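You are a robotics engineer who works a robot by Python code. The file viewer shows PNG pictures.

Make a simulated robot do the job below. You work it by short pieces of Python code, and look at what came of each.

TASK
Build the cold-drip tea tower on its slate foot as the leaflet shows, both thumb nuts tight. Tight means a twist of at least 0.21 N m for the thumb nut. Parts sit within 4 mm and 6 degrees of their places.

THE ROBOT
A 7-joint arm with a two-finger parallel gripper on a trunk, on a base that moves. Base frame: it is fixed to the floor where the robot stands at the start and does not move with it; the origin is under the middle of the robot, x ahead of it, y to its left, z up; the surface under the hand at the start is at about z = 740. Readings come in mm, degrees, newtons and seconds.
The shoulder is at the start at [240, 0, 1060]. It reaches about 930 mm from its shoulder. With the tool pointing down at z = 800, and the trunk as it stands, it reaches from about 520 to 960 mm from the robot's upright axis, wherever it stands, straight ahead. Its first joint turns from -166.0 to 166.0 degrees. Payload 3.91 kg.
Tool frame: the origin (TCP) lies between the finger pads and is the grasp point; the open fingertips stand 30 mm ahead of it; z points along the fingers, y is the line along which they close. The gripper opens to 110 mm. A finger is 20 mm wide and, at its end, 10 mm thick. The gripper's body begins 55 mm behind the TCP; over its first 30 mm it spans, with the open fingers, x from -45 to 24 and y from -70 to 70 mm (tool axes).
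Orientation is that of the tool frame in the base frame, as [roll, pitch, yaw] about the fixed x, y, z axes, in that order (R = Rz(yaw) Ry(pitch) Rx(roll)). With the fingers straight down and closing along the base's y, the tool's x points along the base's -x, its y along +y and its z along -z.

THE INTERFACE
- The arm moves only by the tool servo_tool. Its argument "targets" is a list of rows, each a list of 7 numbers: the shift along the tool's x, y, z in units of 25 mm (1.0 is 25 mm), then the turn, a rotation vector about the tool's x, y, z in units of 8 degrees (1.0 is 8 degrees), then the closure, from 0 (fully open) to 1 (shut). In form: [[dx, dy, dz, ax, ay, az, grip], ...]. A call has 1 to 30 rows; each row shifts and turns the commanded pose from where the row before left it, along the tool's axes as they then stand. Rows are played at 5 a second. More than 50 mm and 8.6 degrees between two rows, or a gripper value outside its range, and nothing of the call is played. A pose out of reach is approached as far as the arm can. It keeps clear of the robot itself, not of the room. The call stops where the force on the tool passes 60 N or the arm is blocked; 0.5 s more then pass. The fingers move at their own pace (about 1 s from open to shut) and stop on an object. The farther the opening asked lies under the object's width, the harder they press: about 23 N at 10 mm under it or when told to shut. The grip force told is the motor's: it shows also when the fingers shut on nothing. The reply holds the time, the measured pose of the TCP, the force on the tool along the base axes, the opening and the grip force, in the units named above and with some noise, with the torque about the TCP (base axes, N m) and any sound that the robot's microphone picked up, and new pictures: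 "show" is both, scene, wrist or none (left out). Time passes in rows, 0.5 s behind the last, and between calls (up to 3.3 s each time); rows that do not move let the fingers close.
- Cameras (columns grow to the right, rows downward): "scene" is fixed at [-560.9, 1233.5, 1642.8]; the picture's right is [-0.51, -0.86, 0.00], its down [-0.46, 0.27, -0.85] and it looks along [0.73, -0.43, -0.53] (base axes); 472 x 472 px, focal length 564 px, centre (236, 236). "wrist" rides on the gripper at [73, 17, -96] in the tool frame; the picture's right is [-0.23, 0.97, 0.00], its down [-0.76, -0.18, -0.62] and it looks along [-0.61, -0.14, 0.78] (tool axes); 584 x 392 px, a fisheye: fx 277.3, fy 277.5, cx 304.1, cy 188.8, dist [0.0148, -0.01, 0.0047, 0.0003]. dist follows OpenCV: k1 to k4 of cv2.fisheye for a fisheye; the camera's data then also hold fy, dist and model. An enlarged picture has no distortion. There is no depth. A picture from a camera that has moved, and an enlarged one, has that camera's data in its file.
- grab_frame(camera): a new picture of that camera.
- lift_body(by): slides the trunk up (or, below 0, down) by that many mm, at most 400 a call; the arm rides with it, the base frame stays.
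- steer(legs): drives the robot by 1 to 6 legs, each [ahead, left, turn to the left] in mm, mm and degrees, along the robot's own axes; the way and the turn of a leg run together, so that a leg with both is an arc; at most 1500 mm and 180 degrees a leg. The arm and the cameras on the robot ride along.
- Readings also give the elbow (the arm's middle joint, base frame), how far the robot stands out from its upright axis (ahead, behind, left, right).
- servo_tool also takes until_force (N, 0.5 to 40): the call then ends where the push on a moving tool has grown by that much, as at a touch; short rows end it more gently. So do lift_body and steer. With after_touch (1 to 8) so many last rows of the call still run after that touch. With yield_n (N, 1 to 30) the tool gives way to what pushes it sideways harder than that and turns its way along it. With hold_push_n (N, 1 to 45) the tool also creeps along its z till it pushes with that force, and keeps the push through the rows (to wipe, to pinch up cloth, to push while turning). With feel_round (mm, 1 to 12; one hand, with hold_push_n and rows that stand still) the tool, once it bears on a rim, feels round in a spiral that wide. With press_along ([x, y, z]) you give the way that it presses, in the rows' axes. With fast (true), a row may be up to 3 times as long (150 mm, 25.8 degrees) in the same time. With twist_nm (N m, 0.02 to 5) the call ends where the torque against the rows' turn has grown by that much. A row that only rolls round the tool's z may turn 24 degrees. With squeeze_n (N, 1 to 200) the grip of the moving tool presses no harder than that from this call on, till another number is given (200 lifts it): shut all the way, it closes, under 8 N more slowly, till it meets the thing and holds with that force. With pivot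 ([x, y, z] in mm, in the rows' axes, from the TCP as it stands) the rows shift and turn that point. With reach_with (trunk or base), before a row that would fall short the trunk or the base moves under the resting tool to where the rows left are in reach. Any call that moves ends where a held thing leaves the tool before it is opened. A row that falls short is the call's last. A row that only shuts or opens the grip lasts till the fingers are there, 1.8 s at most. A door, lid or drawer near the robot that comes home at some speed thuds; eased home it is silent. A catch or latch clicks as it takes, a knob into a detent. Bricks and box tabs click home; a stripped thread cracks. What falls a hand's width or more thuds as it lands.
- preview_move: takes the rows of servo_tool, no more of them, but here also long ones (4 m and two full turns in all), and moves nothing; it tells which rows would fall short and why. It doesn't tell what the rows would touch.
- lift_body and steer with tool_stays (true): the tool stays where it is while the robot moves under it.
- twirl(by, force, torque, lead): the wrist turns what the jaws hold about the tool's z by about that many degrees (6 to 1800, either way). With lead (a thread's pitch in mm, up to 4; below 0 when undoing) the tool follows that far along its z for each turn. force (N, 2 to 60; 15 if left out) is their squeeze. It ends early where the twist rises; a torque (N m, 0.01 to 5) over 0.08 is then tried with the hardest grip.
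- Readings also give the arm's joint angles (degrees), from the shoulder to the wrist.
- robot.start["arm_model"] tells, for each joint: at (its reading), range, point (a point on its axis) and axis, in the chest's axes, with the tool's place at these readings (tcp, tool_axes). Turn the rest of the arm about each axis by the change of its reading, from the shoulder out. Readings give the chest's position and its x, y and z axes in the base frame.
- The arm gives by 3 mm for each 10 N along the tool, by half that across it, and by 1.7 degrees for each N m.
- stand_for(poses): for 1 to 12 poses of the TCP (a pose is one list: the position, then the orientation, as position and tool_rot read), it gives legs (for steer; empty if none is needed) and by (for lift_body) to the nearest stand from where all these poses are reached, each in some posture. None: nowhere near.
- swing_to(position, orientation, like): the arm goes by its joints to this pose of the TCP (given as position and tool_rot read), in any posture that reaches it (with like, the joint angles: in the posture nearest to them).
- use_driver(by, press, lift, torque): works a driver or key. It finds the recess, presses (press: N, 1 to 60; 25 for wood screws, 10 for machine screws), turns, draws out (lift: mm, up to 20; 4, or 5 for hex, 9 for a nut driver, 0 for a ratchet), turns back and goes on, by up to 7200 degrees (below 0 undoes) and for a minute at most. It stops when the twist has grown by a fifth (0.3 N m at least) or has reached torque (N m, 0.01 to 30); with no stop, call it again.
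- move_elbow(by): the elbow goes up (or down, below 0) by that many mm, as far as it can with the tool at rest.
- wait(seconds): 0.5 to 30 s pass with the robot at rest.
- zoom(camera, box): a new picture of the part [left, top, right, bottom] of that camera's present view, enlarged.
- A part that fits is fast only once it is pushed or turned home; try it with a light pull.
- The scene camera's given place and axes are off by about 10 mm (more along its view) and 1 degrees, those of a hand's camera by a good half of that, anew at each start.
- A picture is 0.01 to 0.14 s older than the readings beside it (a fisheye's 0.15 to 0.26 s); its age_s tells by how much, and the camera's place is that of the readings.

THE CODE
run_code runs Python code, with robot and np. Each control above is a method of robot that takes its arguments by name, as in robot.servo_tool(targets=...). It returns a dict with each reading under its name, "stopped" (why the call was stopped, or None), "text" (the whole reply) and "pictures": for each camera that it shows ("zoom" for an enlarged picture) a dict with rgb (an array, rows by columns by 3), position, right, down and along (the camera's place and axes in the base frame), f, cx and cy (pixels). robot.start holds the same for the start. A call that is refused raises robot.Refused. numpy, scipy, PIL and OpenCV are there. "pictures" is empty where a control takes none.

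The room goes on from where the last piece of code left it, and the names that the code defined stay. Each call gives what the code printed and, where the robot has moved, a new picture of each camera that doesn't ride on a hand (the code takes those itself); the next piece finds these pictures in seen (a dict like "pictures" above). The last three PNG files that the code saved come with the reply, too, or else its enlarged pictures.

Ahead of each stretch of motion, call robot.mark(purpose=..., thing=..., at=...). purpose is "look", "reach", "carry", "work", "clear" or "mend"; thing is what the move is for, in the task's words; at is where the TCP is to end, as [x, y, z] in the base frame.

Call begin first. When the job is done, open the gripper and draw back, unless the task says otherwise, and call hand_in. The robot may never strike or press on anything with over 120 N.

Request:
begin()

```text
The code runs in /workdir/runs/start0.
time_s: 0.0
position: [534.5, 151.7, 1010.6]
tool_rot: [-180.0, 0.0, -180.0]
ft_force: [0.3, -0.5, 0.2]
wrist_torque: [-0.01, 0.0, 0.0]
gripper_width: 110.1
grasp_force: 0.1
joint angles: [38.1, 96.4, -65.1, 130.4, -68.5, 104.3, -83.6]
elbow: [542.1, -193.8, 1114.8]
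trunk travel left (down, up): [-575.0, 107.0]
robot x, y, heading: [1.5, 1.9, 0.0]
stands out: [617.0, 340.0, 340.0, 340.0]
chest position: [140.0, -1.1, 1060.2]
chest axes: [[1.0, 0.0, 0.0], [0.0, 1.0, 0.0], [0.0, 0.0, 1.0]]
at 0 s; pictures: scene
```

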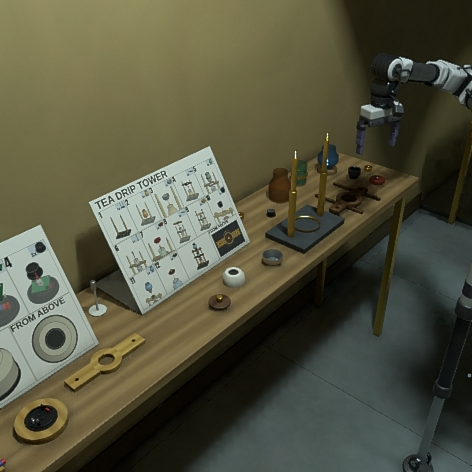

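```python
from PIL import Image
import json
print({k:v for k,v in robot.start.items() if k not in('pictures',)})
def save(p,name):
    Image.fromarray(p['rgb']).save(name)
z=robot.zoom(camera='scene',box=[85,140,255,320]); save(z['pictures']['zoom'],'a.png')
print({k:v for k,v in z['pictures']['zoom'].items() if k!='rgb'}, z['pictures']['zoom']['rgb'].shape)
z=robot.zoom(camera='scene',box=[250,120,410,280]); save(z['pictures']['zoom'],'b.png')
w=robot.grab_frame(camera='wrist'); save(w['pictures']['wrist'],'c.png')
print({k:v for k,v in w['pictures']['wrist'].items() if k!='rgb'})
```

```text
{'stopped': None, 'text': 'time_s: 0.0\nposition: [534.5, 151.7, 1010.6]\ntool_rot: [-180.0, 0.0, -180.0]\nft_force: [0.3, -0.5, 0.2]\nwrist_torque: [-0.01, 0.0, 0.0]\ngripper_width: 110.1\ngrasp_force: 0.1\njoint angles: [38.1, 96.4, -65.1, 130.4, -68.5, 104.3, -83.6]\nelbow: [542.1, -193.8, 1114.8]\ntrunk travel left (down, up): [-575.0, 107.0]\nrobot x, y, heading: [1.5, 1.9, 0.0]\nstands out: [617.0, 340.0, 340.0, 340.0]\nchest position: [140.0, -1.1, 1060.2]\nchest axes: [[1.0, 0.0, 0.0], [0.0, 1.0, 0.0], [0.0, 0.0, 1.0]]', 'time_s': 0.0, 'position': [534.5, 151.7, 1010.6], 'tool_rot': [-180.0, 0.0, -180.0], 'ft_force': [0.3, -0.5, 0.2], 'wrist_torque': [-0.01, 0.0, 0.0], 'gripper_width': 110.1, 'grasp_force': 0.1, 'joint angles': [38.1, 96.4, -65.1, 130.4, -68.5, 104.3, -83.6], 'elbow': [542.1, -193.8, 1114.8], 'trunk travel left (down, up)': [-575.0, 107.0], 'robot x, y, heading': [1.5, 1.9, 0.0], 'stands out': [617.0, 340.0, 340.0, 340.0], 'chest position': [140.0, -1.1, 1060.2], 'chest axes': [[1.0, 0.0, 0.0], [0.0, 1.0, 0.0], [0.0, 0.0, 1.0]], 'arm_model': {'at': [38.13, 96.35, -65.13, 130.36, -68.51, 104.3, -83.64], 'range': [[-164.0, 164.0], [-66.0, 124.0], [-147.0, 147.0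], [2.0, 147.0], [-164.0, 164.0], [-115.0, 115.0], [-172.0, 172.0]], 'point': [[100.0, 0.0, 100.0], [100.0, 0.0, 0.0], [184.4, -66.3, 12.0], [399.9, -194.7, 54.6], [420.5, -83.3, 95.6], [394.3, 152.4, 156.0], [394.3, 152.4, 86.0]], 'axis': [[0.0, 0.0, -1.0], [-0.6175, -0.7866, 0.0], [0.7818, -0.6137, 0.1107], [-0.3387, -0.2689, 0.9017], [-0.1073, 0.9631, 0.2469], [-0.9939, -0.1107, -0.0001], [0.0001, -0.0002, -1.0]], 'slides': [False, False, False, False, False, False, False], 'tcp': [394.3, 152.4, -49.0], 'tool_axes': [[-1.0, 0.0001, -0.0001], [0.0001, 1.0, -0.0002], [0.0001, -0.0002, -1.0]]}}
{'position': array([-560.9, 1233.5, 1642.8]), 'right': array([-0.5095, -0.8605,  0.    ]), 'down': array([-0.4598,  0.2722, -0.8453]), 'along': array([ 0.7273, -0.4306, -0.5344]), 'f': 1479.9, 'cx': 409.1, 'cy': 251.7, 'age_s': 0.054} (472, 472, 3)
{'position': array([ 460.1,  169.3, 1106.5]), 'right': array([ 2.274e-01,  9.738e-01, -9.000e-04]), 'down': array([ 0.7613, -0.1773,  0.6236]), 'along': array([ 0.6072, -0.1425, -0.7817]), 'f': 277.3, 'cx': 304.1, 'cy': 188.8, 'fy': 277.5, 'dist': array([ 0.0148, -0.01  ,  0.0047,  0.0003]), 'model': 'fisheye', 'age_s': 0.208}
at 0 s; pictures: a.png, b.png, c.png
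```

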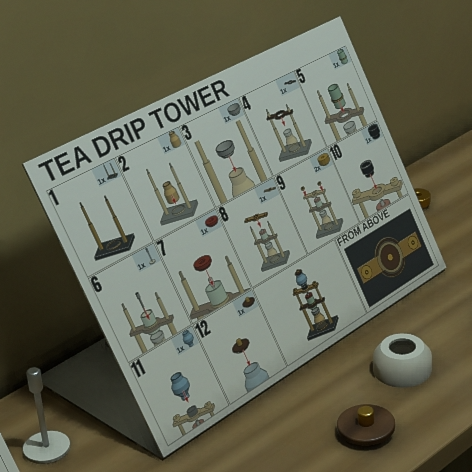

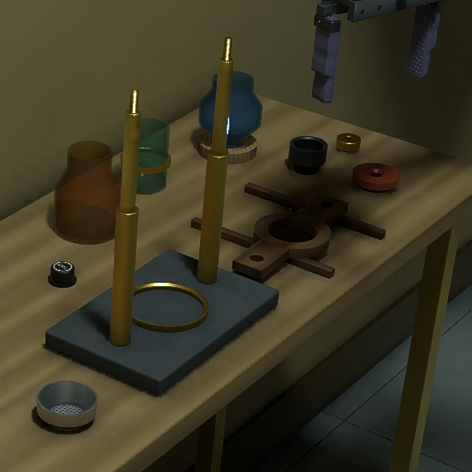

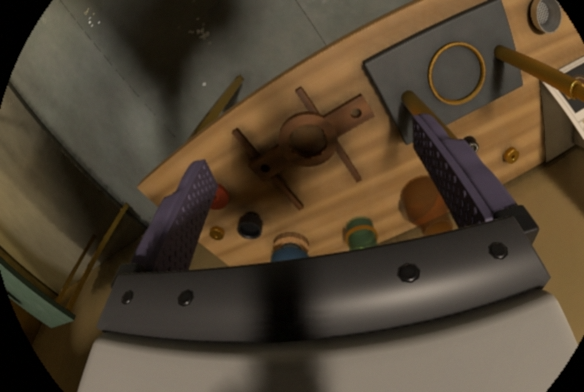

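```python
def zs(box,name,cam='scene',scale=2):
    z=robot.zoom(camera=cam,box=box)['pictures']['zoom']
    im=Image.fromarray(z['rgb'])
    im=im.resize((im.width*scale,im.height*scale),Image.LANCZOS); im.save(name); return z
zs([95,180,165,250],'a.png');zs([150,150,225,225],'b.png');zs([110,225,185,300],'c.png')
```

```text
at 0 s; pictures: a.png, b.png, c.png
```

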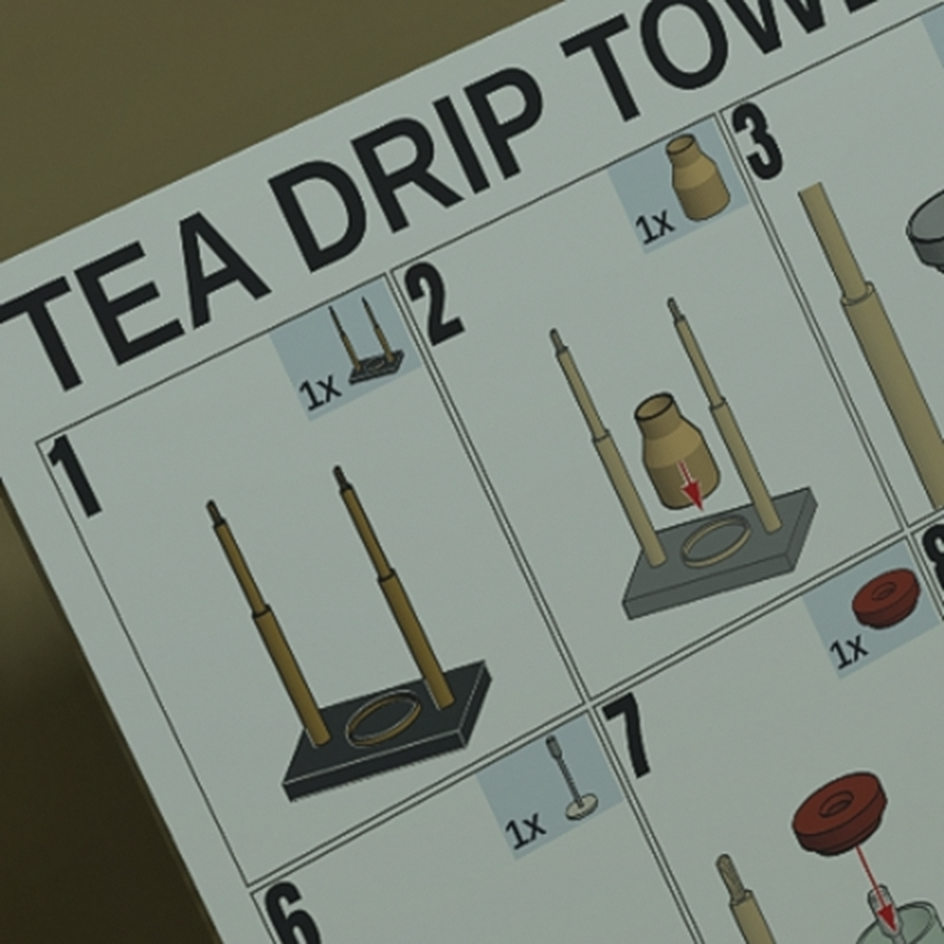

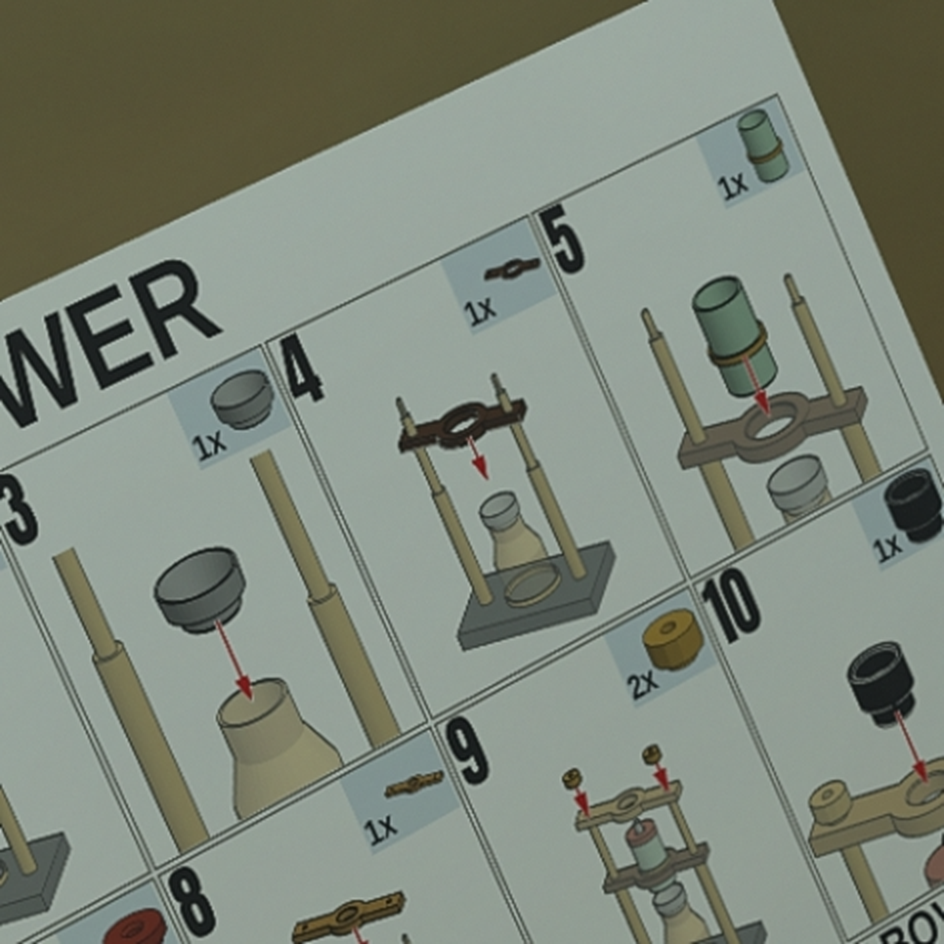

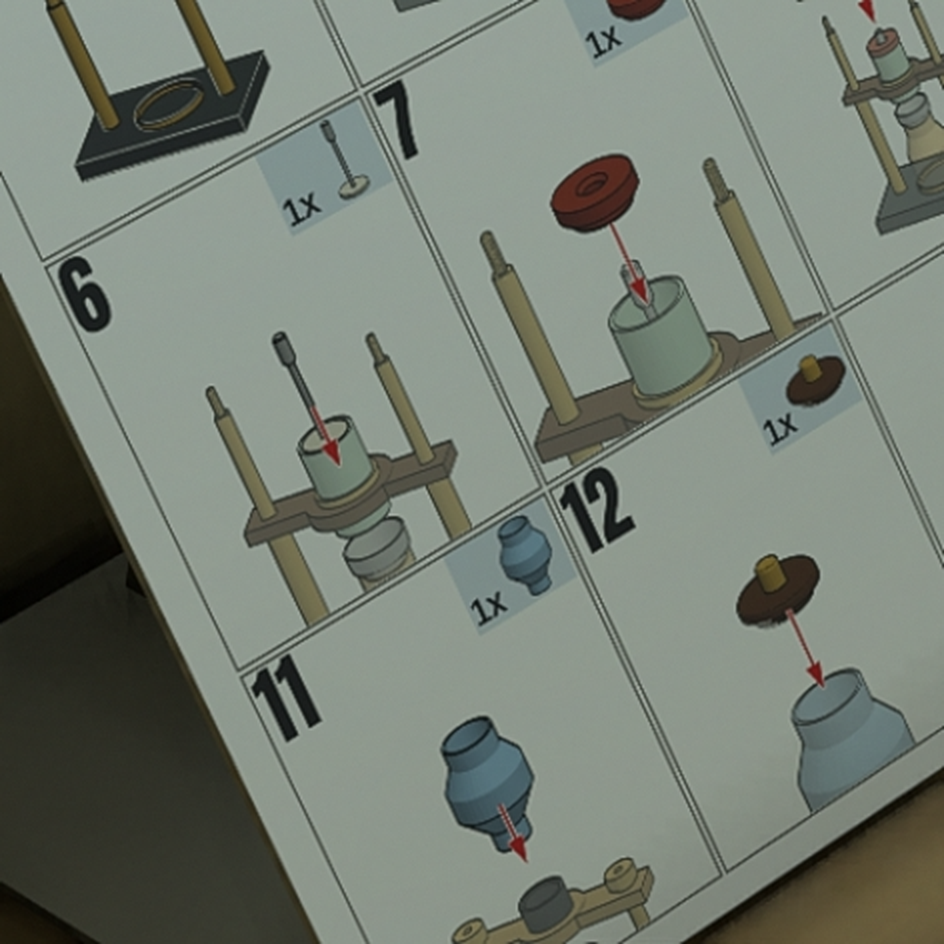

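```python
zs([165,190,245,270],'a.png');zs([175,215,255,295],'b.png');zs([0,215,200,415],'c.png')
```

```text
at 0 s; pictures: a.png, b.png, c.png
```

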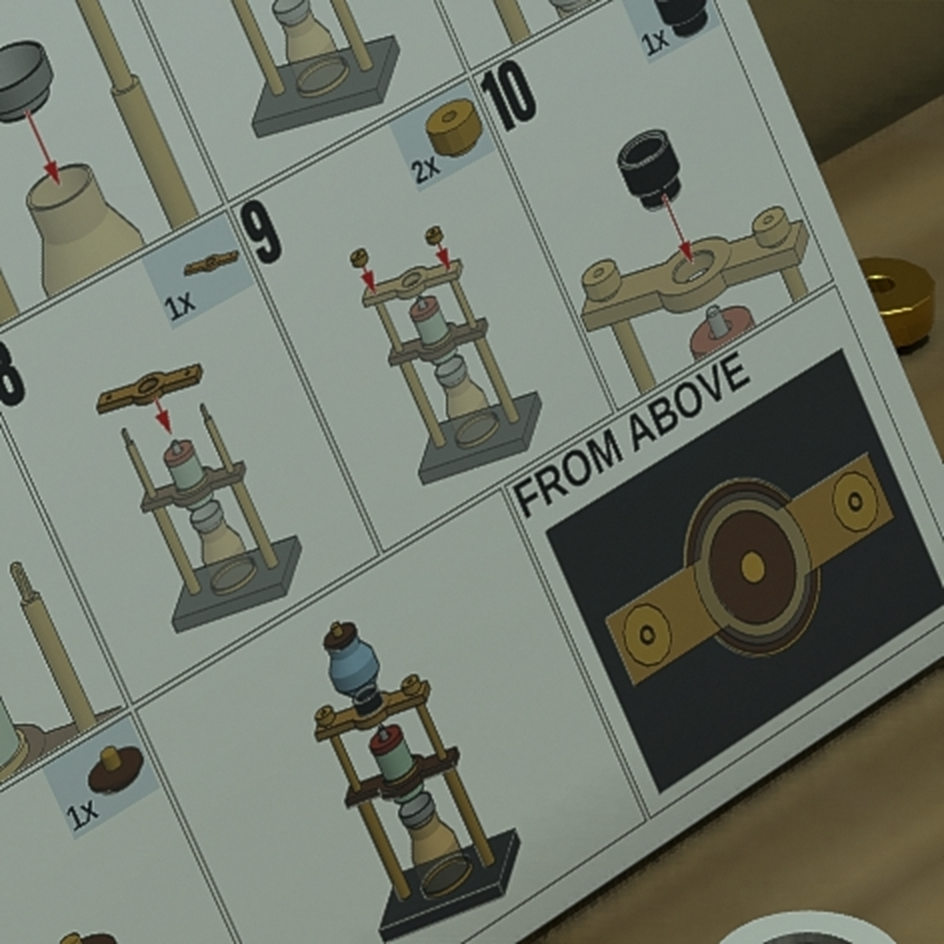

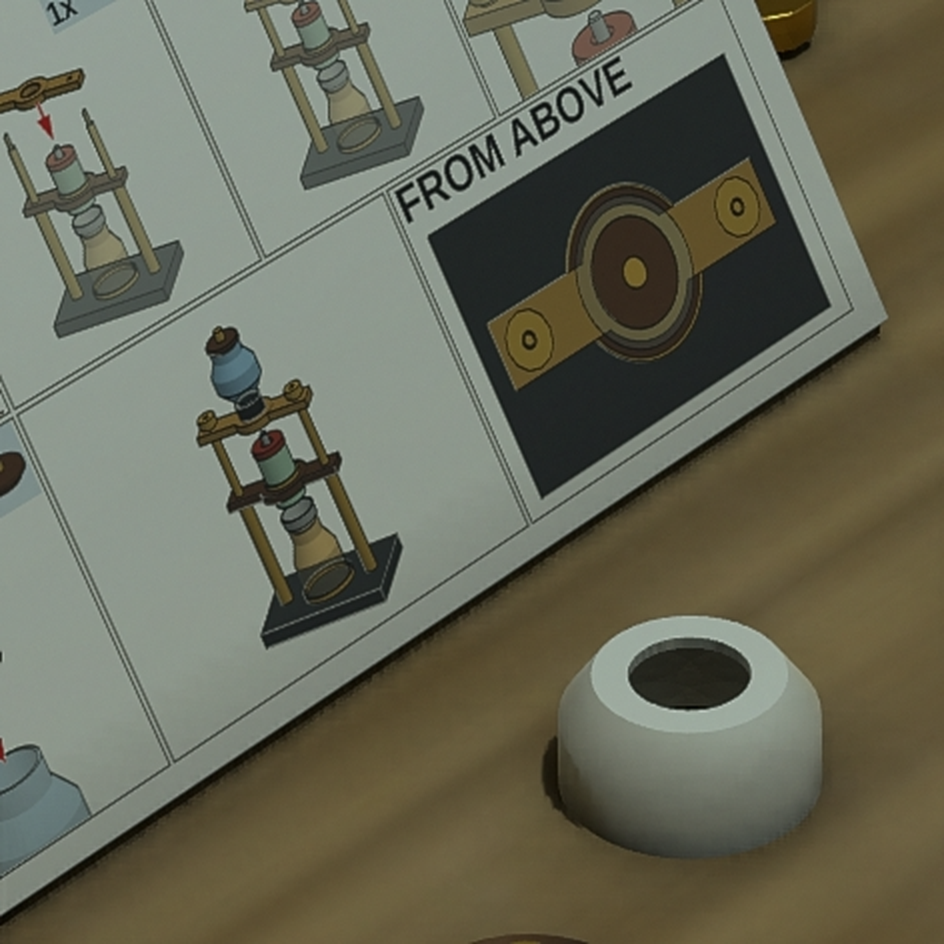

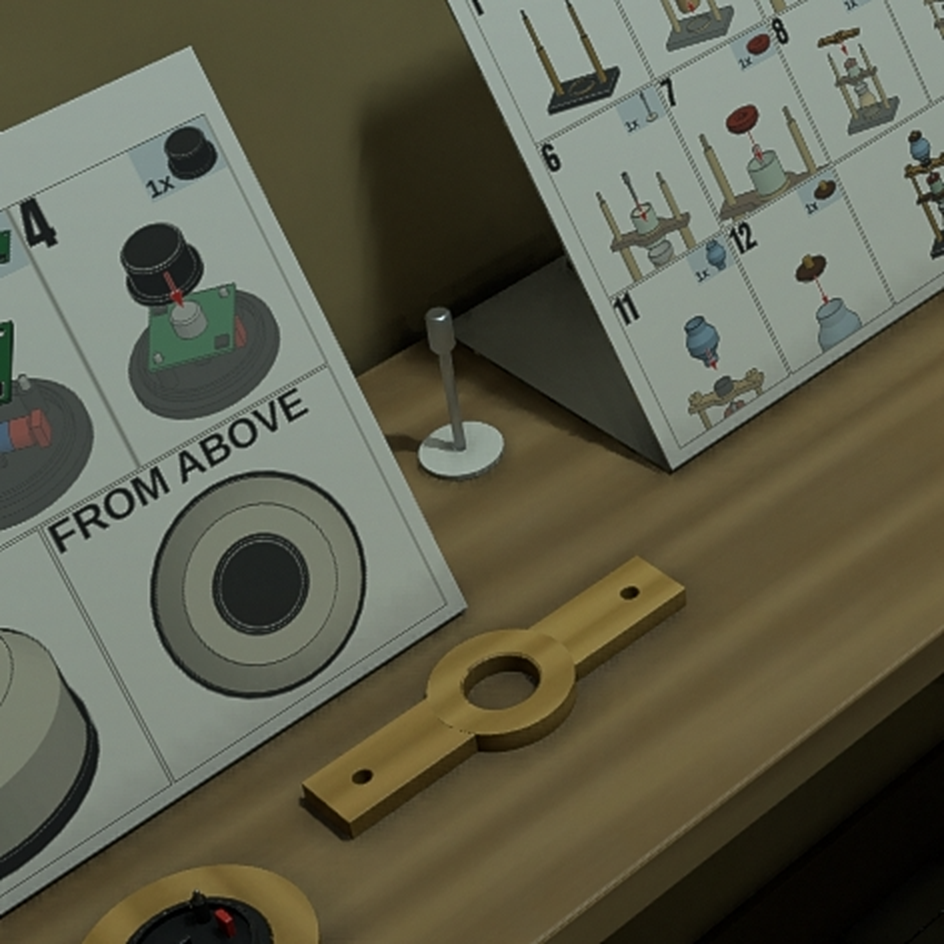

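```python
zs([255,140,335,220],'a.png');zs([315,140,395,220],'b.png');zs([200,235,290,325],'c.png')
```

```text
at 0 s; pictures: a.png, b.png, c.png
```

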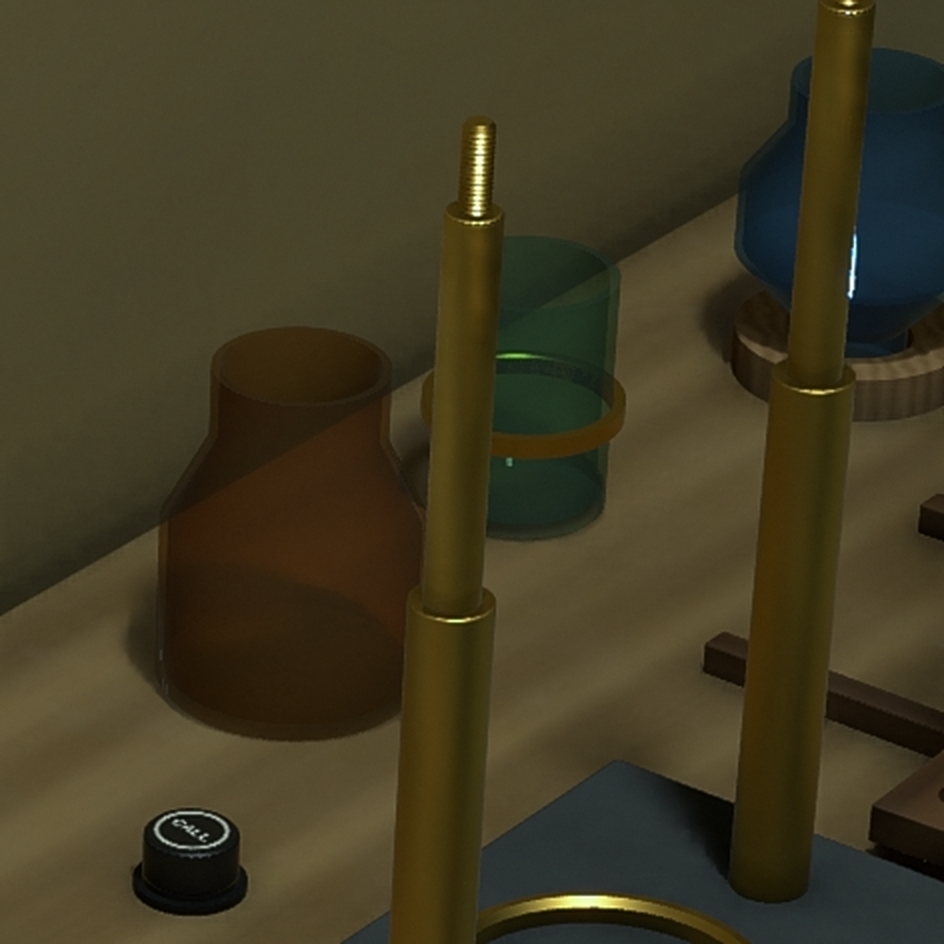

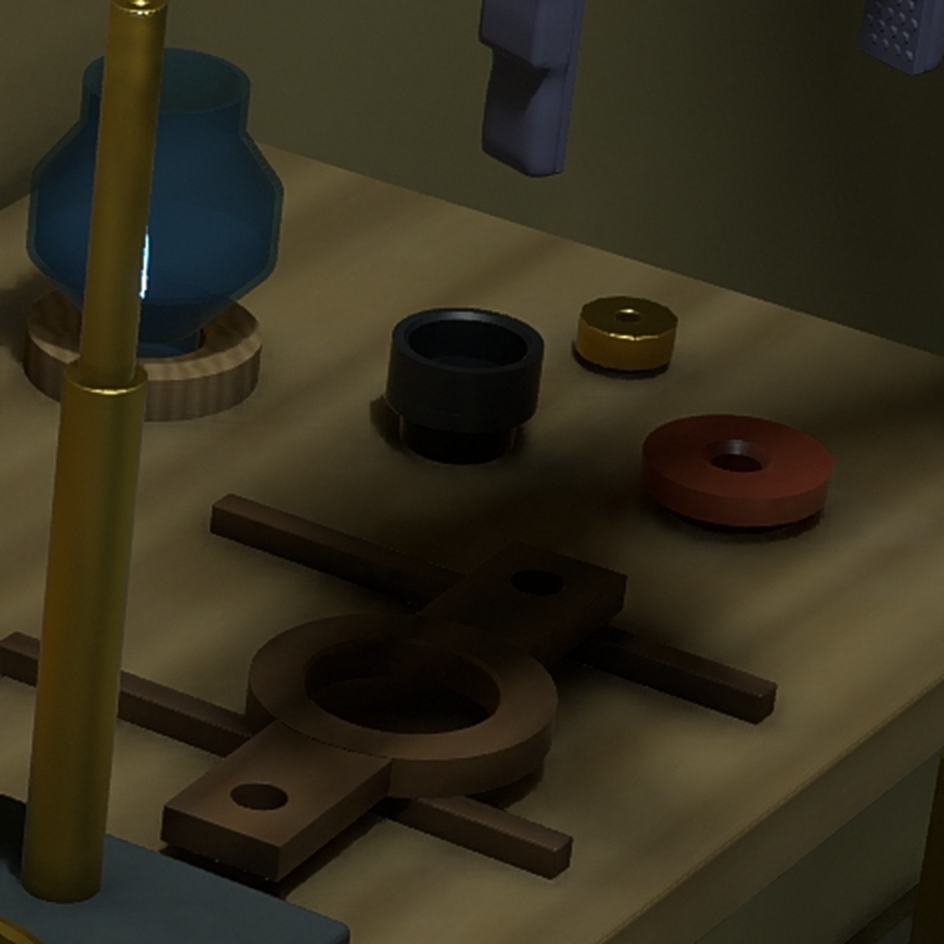

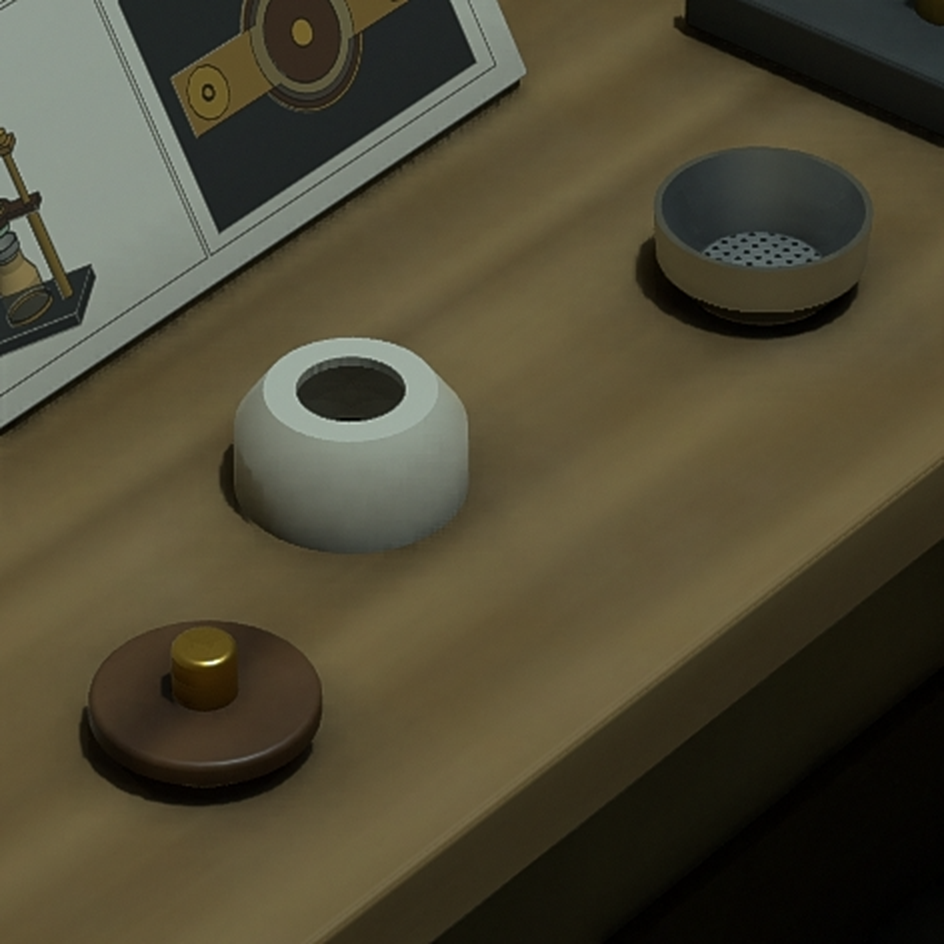

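```python
import cv2
from scipy.spatial.transform import Rotation as Rot
np.set_printoptions(precision=2,suppress=True,linewidth=150)
def ray(p,u,v):
    if p.get('model')=='fisheye':
        K=np.array([[p['f'],0,p['cx']],[0,p['fy'],p['cy']],[0,0,1]])
        xy=cv2.fisheye.undistortPoints(np.array([[[u,v]]],float),K,np.array(p['dist']))[0,0]
    else: xy=[(u-p['cx'])/p['f'],(v-p['cy'])/p['f']]
    d=xy[0]*np.array(p['right'])+xy[1]*np.array(p['down'])+np.array(p['along'])
    return d/np.linalg.norm(d)
def onz(p,u,v,z):
    d=ray(p,u,v); o=np.array(p['position']); return o+d*(z-o[2])/d[2]
def proj(p,X):
    X=np.atleast_2d(X)-p['position']
    c=np.c_[X@p['right'],X@p['down'],X@p['along']]
    if p.get('model')=='fisheye':
        r=np.hypot(c[:,0],c[:,1]); th=np.arctan2(r,c[:,2]); k=p['dist']
        td=th*(1+k[0]*th**2+k[1]*th**4+k[2]*th**6+k[3]*th**8)
        return np.c_[p['f']*td*c[:,0]/r+p['cx'],p['fy']*td*c[:,1]/r+p['cy']]
    return np.c_[p['f']*c[:,0]/c[:,2]+p['cx'],p['f']*c[:,1]/c[:,2]+p['cy']]
S0=robot.grab_frame(camera='scene')['pictures']['scene']
W0=w['pictures']['wrist']
for n,(u,v,z) in dict(carafe=(279.5,196,740),green=(299,181,740),globe=(327,169,740),cup=(354,177,740),nut1=(368,169,745),red=(377.5,180,755),dark=(349,198,765),ring=(306.5,224,760),strainer=(272.5,261,745),lid=(219.5,302,755),light=(106,359,755),plunger=(97.5,310,745),nut2=(240.5,215,750),postL=(290.7,236,760),postR=(320.3,215,760)).items():
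    print(n,onz(S0,u,v,z))
print()
for n,(u,v,z) in dict(cup=(250,224,760),nut1=(217,233,750),dark=(307,138,765),ring=(457,73,760),strainer=(545,14,765),nut2=(511,155,750),postL=(500,52,760),postR=(410,99,760)).items():
    print(n,onz(W0,u,v,z))
za=zs([340,0,584,200],'a.png','wrist');zb=zs([190,70,400,280],'b.png','wrist')
print({k:v for k,v in za.items() if k!='rgb'},za['rgb'].shape)
```

```text
carafe [810.2  251.32 740.  ]
green [867.59 128.68 740.  ]
globe [894.49 -17.89 740.  ]
cup [792.87 -59.79 740.  ]
nut1 [ 809.88 -140.26  745.  ]
red [710.48 -93.37 755.  ]
dark [645.53  91.49 765.  ]
ring [590.29 303.78 760.  ]
strainer [497.26 489.01 745.  ]
lid [404.26 709.7  755.  ]
light [ 358.82 1019.67  755.  ]
plunger [541.18 977.82 745.  ]
nut2 [753.31 438.97 750.  ]
postL [558.99 384.4  760.  ]
postR [612.15 234.32 760.  ]

cup [786.48  -8.01 760.  ]
nut1 [806.69 -88.63 750.  ]
dark [638.53 131.46 765.  ]
ring [580.31 354.53 760.  ]
strainer [492.62 514.71 765.  ]
nut2 [745.78 487.46 750.  ]
postL [553.22 428.58 760.  ]
postR [610.05 281.67 760.  ]
{'position': array([ 460.1,  169.3, 1106.5]), 'right': array([ 0.23,  0.97, -0.  ]), 'down': array([ 0.76, -0.18,  0.62]), 'along': array([ 0.61, -0.14, -0.78]), 'f': 264.6, 'cx': 16.3, 'cy': 567.3, 'age_s': 0.208} (584, 584, 3)
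at 0 s; pictures: a.png, b.png
```

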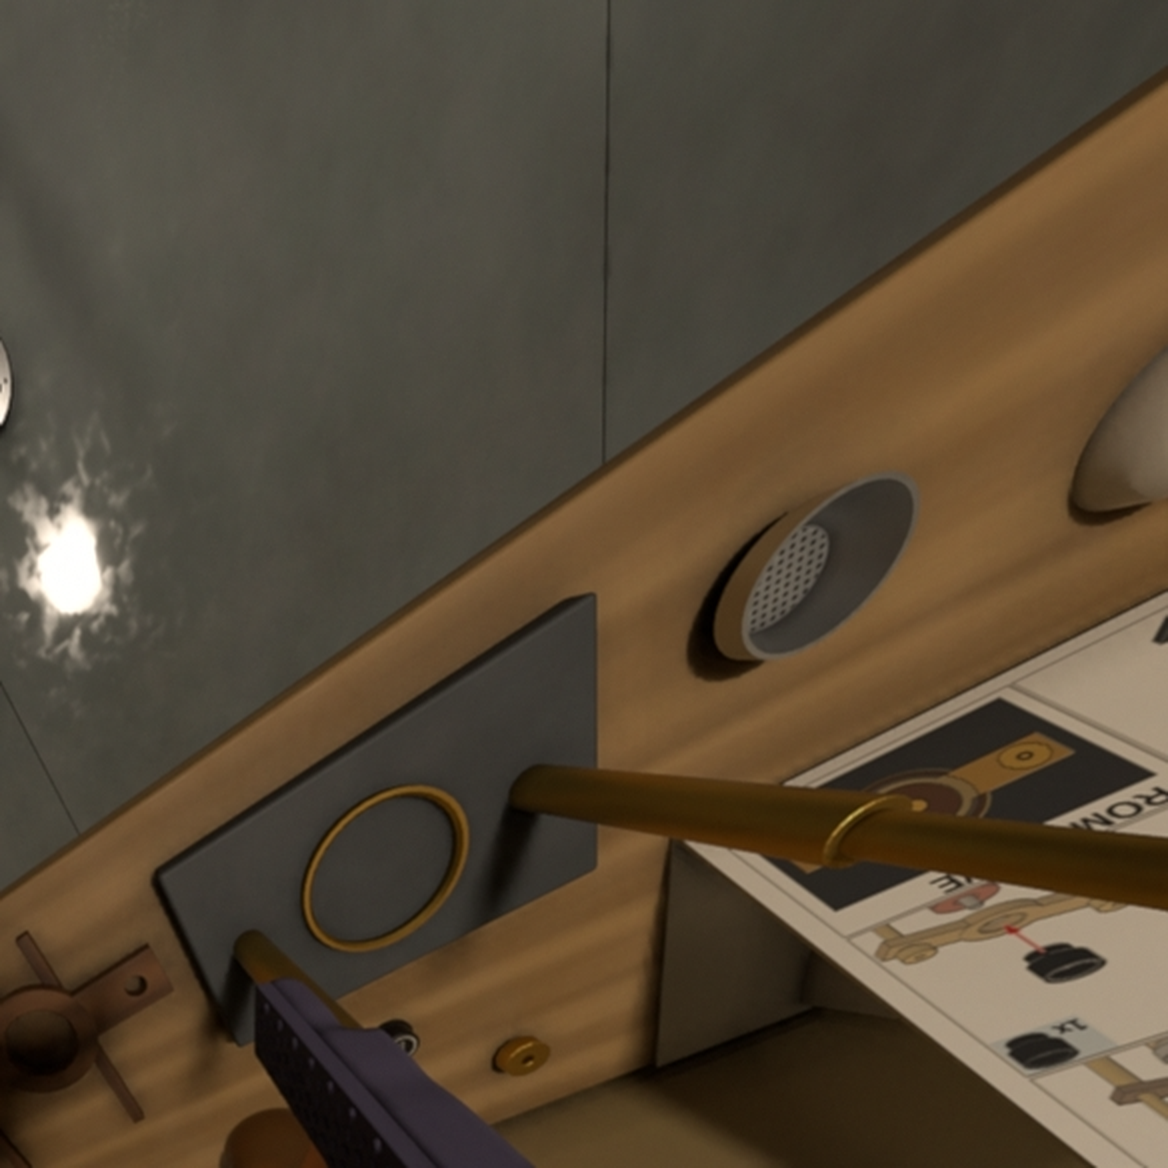

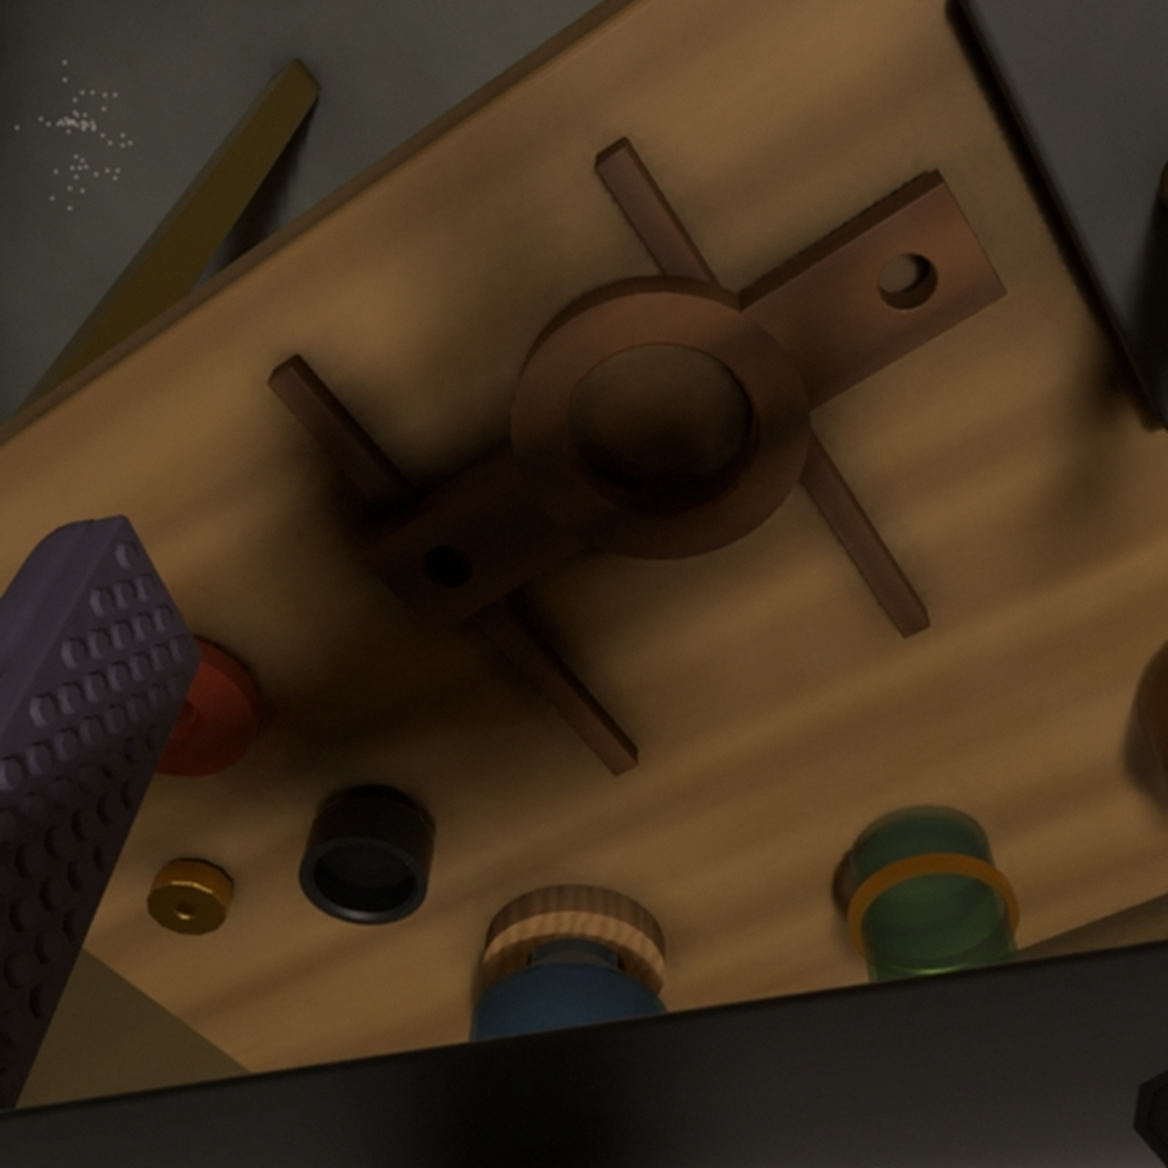

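```python
from PIL import ImageDraw
V={}
def shot(key,cam,box,name=None,scale=2,gamma=1.0):
    z=robot.zoom(camera=cam,box=[float(b) for b in box])['pictures']['zoom']; z['cam']=cam; V[key]=z
    if name: show(key,name,scale,gamma)
    return z
def show(key,name,scale=2,gamma=1.0,draw=None):
    a=V[key]['rgb']
    if gamma!=1: a=(255*(a/255.)**gamma).astype(np.uint8)
    im=Image.fromarray(a); im=im.resize((im.width*scale,im.height*scale),Image.BICUBIC)
    if draw is not None:
        d=ImageDraw.Draw(im)
        for pts,col in draw:
            for u,v in pts:
                x=(u+.5)*scale-.5;y=(v+.5)*scale-.5
                d.ellipse([x-1,y-1,x+1,y+1],fill=col)
    im.save(name)
shot('s_slate','scene',[260,178,350,268],'a.png',gamma=0.7)
shot('w0_slate','wrist',[355,0,530,150],'b.png',gamma=0.7)
shot('w0_dark','wrist',[225,75,385,225],'c.png',gamma=0.6)
r=[robot.grab_frame(camera='wrist') for i in range(4)]
print(r[0].keys())
for x in r: print(x['pictures']['wrist']['position'],x['pictures']['wrist']['along']*100,x.get('position'),x.get('time_s'))
```

```text
dict_keys(['stopped', 'text', 'taken', 'pictures'])
[ 460.1  169.3 1106.5] [ 60.72 -14.25 -78.17] None None
[ 460.1  169.3 1106.5] [ 60.72 -14.25 -78.17] None None
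[ 460.1  169.3 1106.5] [ 60.72 -14.25 -78.17] None None
[ 460.1  169.3 1106.5] [ 60.72 -14.25 -78.17] None None
at 0 s; pictures: a.png, b.png, c.png
```

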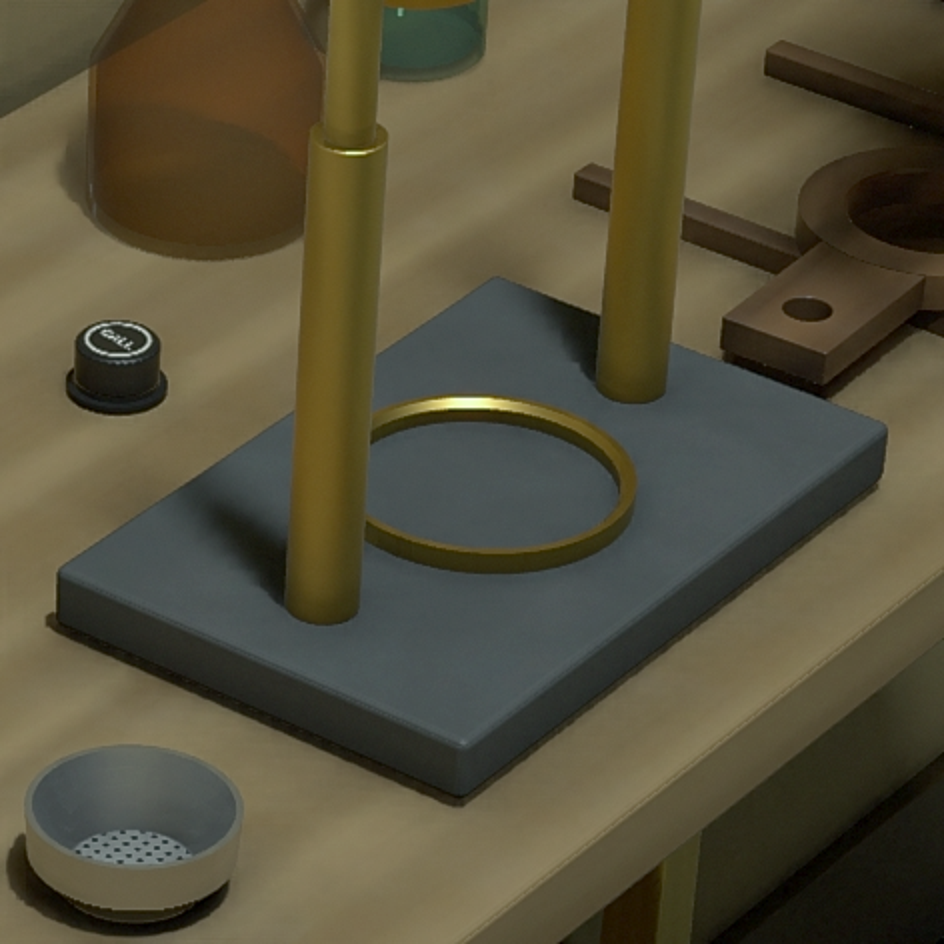

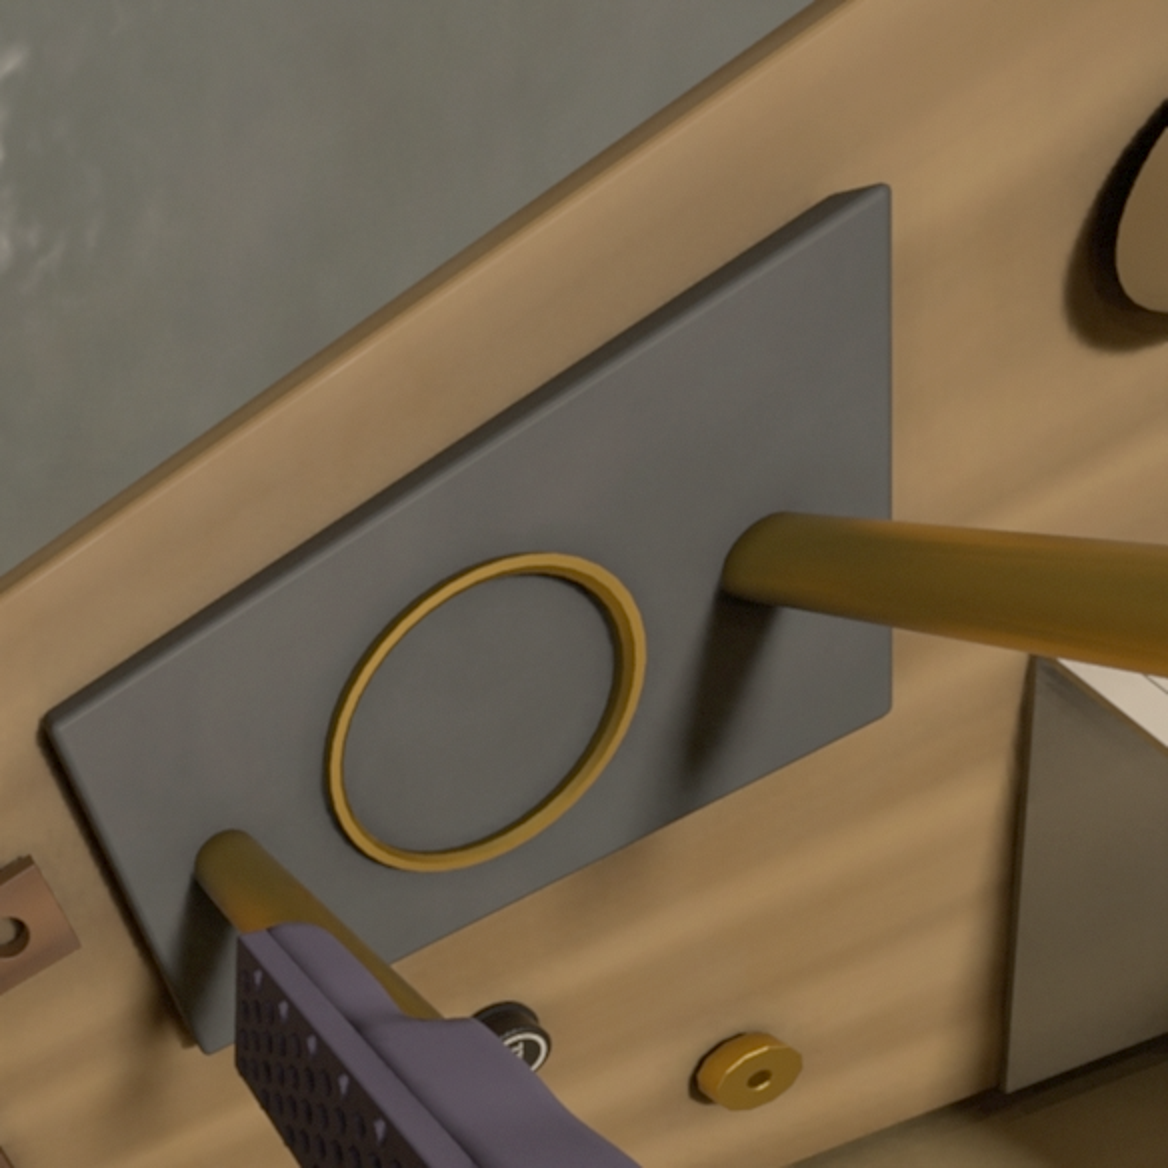

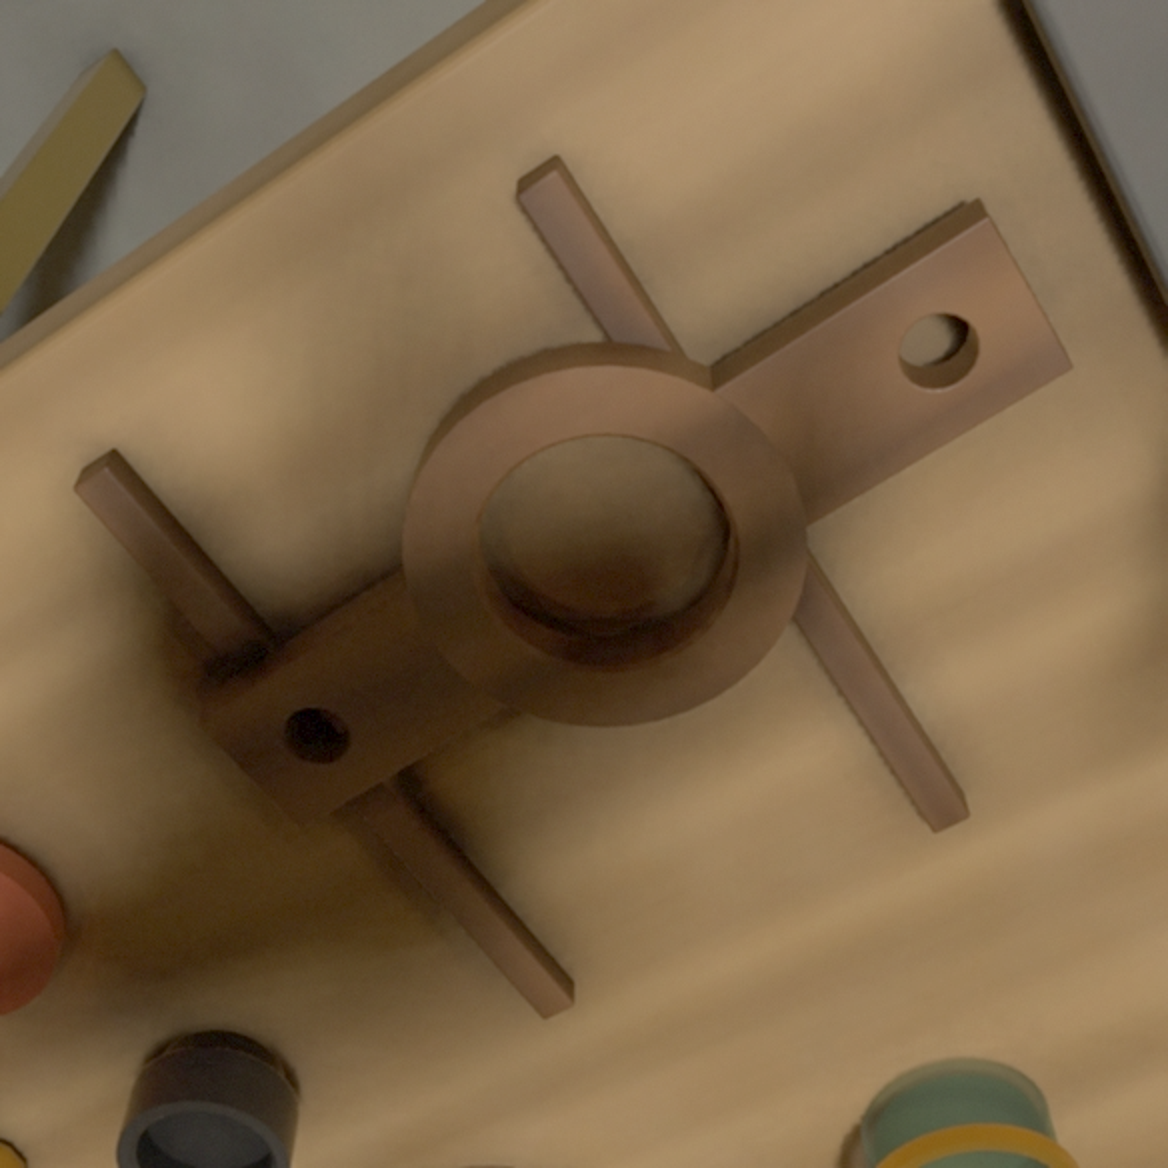

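```python
shot('s_hand','scene',[335,70,425,160],'a.png',gamma=0.6)
shot('s_dark','scene',[315,140,395,220],'b.png',gamma=0.5)
shot('w0_fing','wrist',[110,60,540,390],'c.png',gamma=0.6)
```

```text
at 0 s; pictures: a.png, b.png, c.png
```

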